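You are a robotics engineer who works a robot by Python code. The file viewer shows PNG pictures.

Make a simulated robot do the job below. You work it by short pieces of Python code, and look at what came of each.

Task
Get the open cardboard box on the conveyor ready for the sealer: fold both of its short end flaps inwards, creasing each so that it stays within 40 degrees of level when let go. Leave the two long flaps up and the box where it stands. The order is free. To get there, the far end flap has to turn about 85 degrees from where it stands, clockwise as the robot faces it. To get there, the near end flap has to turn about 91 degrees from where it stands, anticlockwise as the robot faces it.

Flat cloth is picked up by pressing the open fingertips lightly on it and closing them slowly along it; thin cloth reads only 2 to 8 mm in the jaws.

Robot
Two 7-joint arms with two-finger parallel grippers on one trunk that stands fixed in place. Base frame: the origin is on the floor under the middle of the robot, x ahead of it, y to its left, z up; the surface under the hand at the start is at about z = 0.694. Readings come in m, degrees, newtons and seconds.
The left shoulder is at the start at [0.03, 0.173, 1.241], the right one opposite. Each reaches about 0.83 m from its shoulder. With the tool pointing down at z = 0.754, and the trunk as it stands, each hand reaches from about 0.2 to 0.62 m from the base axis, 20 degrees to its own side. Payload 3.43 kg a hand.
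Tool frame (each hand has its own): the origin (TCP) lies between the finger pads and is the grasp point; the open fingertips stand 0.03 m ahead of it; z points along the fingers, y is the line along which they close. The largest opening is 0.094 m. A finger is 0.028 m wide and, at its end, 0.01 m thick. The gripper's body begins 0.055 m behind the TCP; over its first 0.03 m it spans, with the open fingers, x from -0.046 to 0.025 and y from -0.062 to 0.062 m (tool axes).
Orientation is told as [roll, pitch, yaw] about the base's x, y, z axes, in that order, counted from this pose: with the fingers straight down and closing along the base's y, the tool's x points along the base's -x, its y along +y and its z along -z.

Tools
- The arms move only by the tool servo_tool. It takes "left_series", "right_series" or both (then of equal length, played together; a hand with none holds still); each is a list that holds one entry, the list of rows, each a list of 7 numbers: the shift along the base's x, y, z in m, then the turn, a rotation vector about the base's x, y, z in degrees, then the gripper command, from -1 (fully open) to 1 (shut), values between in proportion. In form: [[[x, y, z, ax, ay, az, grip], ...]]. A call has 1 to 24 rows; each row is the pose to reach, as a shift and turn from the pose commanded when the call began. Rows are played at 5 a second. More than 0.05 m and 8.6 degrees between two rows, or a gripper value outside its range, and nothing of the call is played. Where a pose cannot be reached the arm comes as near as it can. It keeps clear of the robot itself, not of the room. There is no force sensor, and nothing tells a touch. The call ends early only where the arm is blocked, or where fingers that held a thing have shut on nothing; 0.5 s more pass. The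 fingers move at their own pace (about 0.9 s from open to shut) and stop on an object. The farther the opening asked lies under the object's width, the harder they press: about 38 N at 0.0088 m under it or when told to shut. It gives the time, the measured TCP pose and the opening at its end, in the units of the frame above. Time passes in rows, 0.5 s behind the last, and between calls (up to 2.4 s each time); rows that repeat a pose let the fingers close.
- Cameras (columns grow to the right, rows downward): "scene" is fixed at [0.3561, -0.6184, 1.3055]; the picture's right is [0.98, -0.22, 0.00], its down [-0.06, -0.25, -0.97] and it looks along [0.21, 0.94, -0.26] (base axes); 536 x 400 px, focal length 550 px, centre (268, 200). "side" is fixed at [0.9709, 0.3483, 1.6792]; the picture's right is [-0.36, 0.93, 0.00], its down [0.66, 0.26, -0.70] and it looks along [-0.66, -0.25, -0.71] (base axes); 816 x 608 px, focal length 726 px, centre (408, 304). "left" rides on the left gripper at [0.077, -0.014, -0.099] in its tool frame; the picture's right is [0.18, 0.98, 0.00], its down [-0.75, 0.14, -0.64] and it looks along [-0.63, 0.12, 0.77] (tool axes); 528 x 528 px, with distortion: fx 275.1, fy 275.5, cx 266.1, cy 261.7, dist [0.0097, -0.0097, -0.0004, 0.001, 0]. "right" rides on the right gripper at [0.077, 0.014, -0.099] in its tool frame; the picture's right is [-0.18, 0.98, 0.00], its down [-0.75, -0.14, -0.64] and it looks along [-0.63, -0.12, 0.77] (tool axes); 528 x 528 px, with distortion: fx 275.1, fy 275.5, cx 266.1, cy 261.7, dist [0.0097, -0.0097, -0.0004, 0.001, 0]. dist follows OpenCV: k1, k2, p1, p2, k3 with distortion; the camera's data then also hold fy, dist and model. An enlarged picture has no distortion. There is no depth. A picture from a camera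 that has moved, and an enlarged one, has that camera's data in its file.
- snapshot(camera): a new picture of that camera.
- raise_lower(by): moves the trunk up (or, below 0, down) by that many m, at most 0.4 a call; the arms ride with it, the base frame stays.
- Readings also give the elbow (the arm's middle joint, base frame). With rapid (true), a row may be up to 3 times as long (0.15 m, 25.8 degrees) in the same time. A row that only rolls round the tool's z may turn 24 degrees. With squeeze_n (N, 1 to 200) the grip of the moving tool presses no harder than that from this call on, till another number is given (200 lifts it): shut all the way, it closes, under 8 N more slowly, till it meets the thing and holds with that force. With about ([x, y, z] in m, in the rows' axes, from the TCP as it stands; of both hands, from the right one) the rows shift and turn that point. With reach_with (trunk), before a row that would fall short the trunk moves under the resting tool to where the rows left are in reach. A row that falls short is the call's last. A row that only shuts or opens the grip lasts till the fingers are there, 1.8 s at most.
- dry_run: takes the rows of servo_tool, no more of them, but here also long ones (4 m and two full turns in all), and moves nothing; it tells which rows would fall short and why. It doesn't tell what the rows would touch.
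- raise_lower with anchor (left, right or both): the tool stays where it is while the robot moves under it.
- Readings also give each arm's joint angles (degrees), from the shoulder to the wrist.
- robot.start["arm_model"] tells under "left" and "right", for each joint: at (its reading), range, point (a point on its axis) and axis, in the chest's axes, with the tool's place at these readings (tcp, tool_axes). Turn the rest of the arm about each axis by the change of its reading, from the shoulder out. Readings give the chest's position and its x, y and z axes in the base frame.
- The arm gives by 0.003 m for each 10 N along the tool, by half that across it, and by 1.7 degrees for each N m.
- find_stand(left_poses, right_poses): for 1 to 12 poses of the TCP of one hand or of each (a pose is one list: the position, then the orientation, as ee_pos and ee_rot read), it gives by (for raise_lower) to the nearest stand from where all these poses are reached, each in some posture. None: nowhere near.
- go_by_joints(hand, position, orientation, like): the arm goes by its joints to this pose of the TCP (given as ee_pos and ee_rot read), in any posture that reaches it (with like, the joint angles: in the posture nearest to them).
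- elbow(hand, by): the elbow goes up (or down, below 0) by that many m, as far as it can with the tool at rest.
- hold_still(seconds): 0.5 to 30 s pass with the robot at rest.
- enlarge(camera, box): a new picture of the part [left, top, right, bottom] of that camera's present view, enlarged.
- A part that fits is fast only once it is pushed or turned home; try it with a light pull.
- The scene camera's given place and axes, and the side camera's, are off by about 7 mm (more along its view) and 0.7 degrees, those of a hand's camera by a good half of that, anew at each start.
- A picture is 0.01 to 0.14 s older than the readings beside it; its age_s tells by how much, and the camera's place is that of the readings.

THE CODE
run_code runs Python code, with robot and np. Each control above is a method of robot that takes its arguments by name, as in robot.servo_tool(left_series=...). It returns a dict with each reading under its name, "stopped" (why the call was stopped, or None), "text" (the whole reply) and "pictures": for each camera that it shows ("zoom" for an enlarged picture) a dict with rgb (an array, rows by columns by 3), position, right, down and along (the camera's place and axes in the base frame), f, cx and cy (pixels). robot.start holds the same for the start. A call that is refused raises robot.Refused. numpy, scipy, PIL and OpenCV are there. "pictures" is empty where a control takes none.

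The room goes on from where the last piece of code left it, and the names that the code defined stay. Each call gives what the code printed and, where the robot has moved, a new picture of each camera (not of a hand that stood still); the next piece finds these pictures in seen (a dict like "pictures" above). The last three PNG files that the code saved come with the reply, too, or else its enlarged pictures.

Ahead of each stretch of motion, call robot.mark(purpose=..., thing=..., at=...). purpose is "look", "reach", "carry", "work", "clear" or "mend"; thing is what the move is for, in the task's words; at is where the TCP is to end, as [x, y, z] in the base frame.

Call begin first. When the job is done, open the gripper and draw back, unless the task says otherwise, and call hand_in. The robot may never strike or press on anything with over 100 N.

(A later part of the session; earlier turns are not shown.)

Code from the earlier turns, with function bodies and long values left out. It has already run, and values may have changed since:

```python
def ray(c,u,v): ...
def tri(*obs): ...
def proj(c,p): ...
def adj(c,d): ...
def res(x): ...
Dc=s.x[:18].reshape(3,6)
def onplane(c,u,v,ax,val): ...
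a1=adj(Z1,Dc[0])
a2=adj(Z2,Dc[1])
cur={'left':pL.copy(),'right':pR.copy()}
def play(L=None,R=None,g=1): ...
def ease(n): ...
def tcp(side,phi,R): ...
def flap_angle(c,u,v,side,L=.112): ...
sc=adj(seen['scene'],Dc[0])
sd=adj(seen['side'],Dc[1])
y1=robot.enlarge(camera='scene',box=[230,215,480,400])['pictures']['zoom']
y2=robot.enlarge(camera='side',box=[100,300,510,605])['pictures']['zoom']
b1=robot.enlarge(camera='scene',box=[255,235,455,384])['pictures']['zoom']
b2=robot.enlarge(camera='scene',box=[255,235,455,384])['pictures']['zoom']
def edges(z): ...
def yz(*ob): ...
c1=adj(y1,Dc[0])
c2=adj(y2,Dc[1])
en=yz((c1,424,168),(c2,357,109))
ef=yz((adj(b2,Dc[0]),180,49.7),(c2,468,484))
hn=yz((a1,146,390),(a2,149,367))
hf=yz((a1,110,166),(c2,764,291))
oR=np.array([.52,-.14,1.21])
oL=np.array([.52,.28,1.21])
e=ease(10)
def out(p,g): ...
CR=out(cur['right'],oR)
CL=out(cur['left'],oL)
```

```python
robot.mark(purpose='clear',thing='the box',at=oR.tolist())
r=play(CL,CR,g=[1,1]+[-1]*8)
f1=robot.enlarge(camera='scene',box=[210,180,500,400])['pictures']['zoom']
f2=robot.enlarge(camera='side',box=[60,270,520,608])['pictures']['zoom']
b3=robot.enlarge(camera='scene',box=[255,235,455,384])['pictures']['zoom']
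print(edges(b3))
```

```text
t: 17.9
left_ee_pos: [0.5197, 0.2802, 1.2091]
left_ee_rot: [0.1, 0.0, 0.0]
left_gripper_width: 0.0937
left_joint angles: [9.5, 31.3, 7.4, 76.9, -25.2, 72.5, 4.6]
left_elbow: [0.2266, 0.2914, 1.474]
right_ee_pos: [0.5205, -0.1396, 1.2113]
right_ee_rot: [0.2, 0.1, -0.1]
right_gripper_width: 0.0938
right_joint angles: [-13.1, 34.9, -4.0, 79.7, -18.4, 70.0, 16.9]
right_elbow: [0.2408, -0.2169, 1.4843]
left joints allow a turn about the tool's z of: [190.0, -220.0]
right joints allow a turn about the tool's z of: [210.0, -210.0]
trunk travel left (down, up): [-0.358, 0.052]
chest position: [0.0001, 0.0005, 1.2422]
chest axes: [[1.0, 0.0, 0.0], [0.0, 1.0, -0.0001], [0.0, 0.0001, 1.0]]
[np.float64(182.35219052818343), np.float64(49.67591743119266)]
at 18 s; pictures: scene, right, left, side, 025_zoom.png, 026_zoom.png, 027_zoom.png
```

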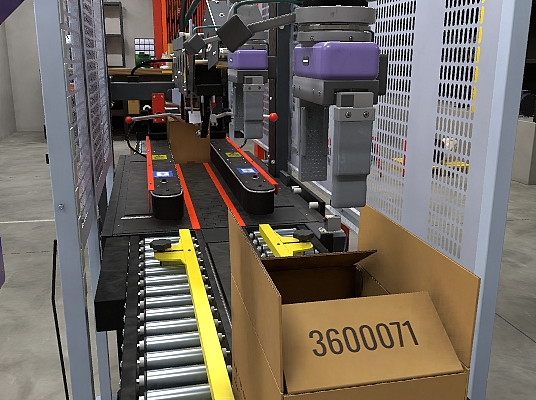

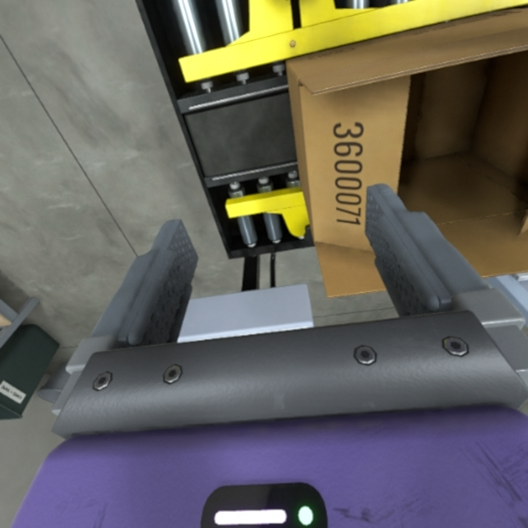

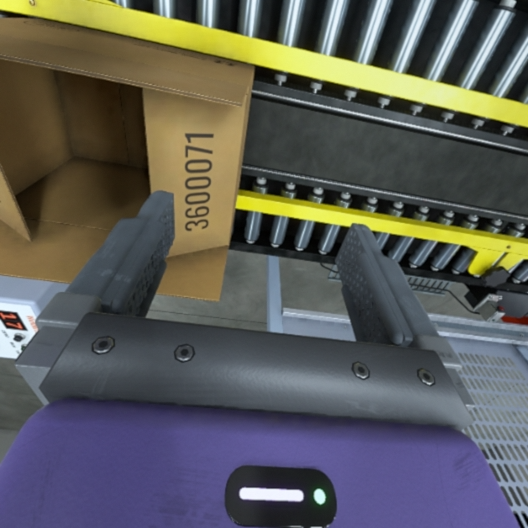

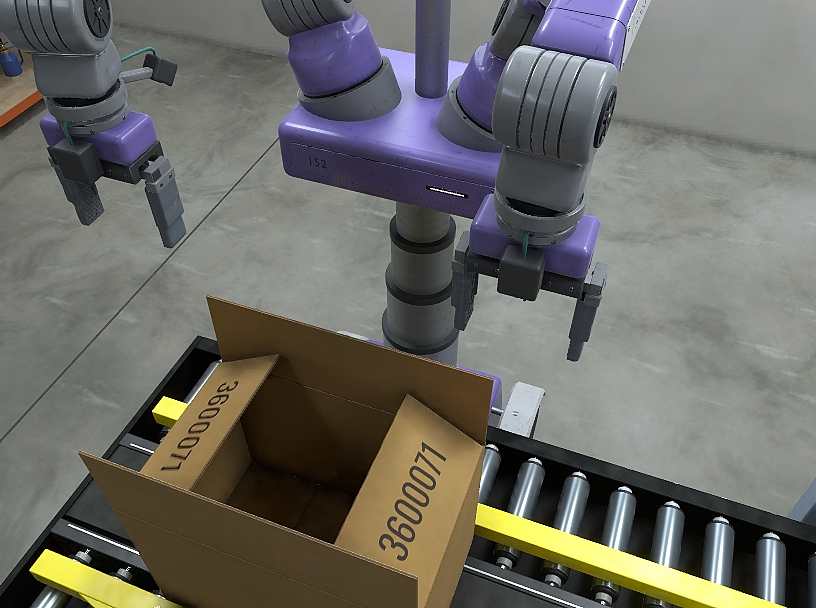

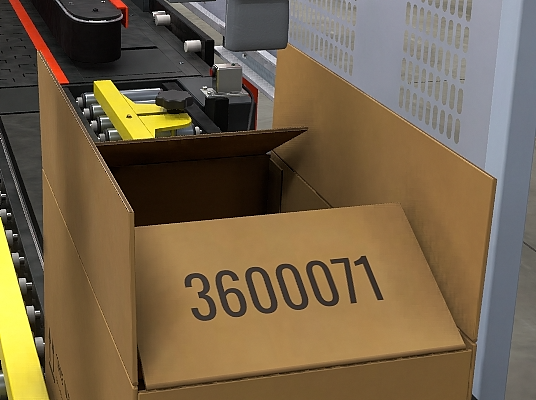

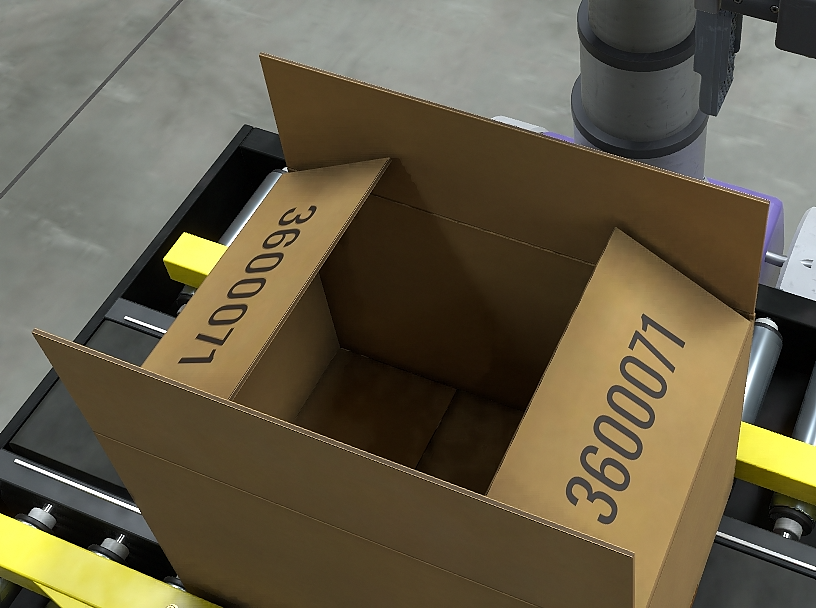

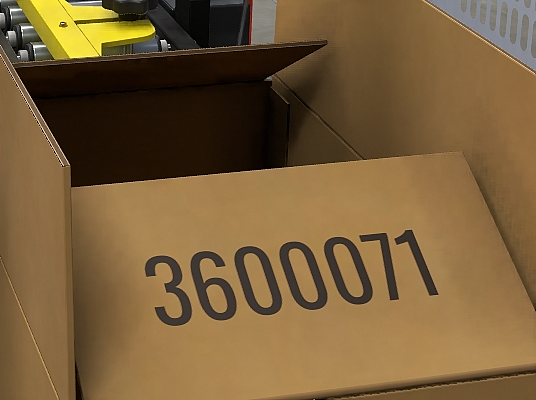

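Request:
hand_in()

```text
Handed in.
```

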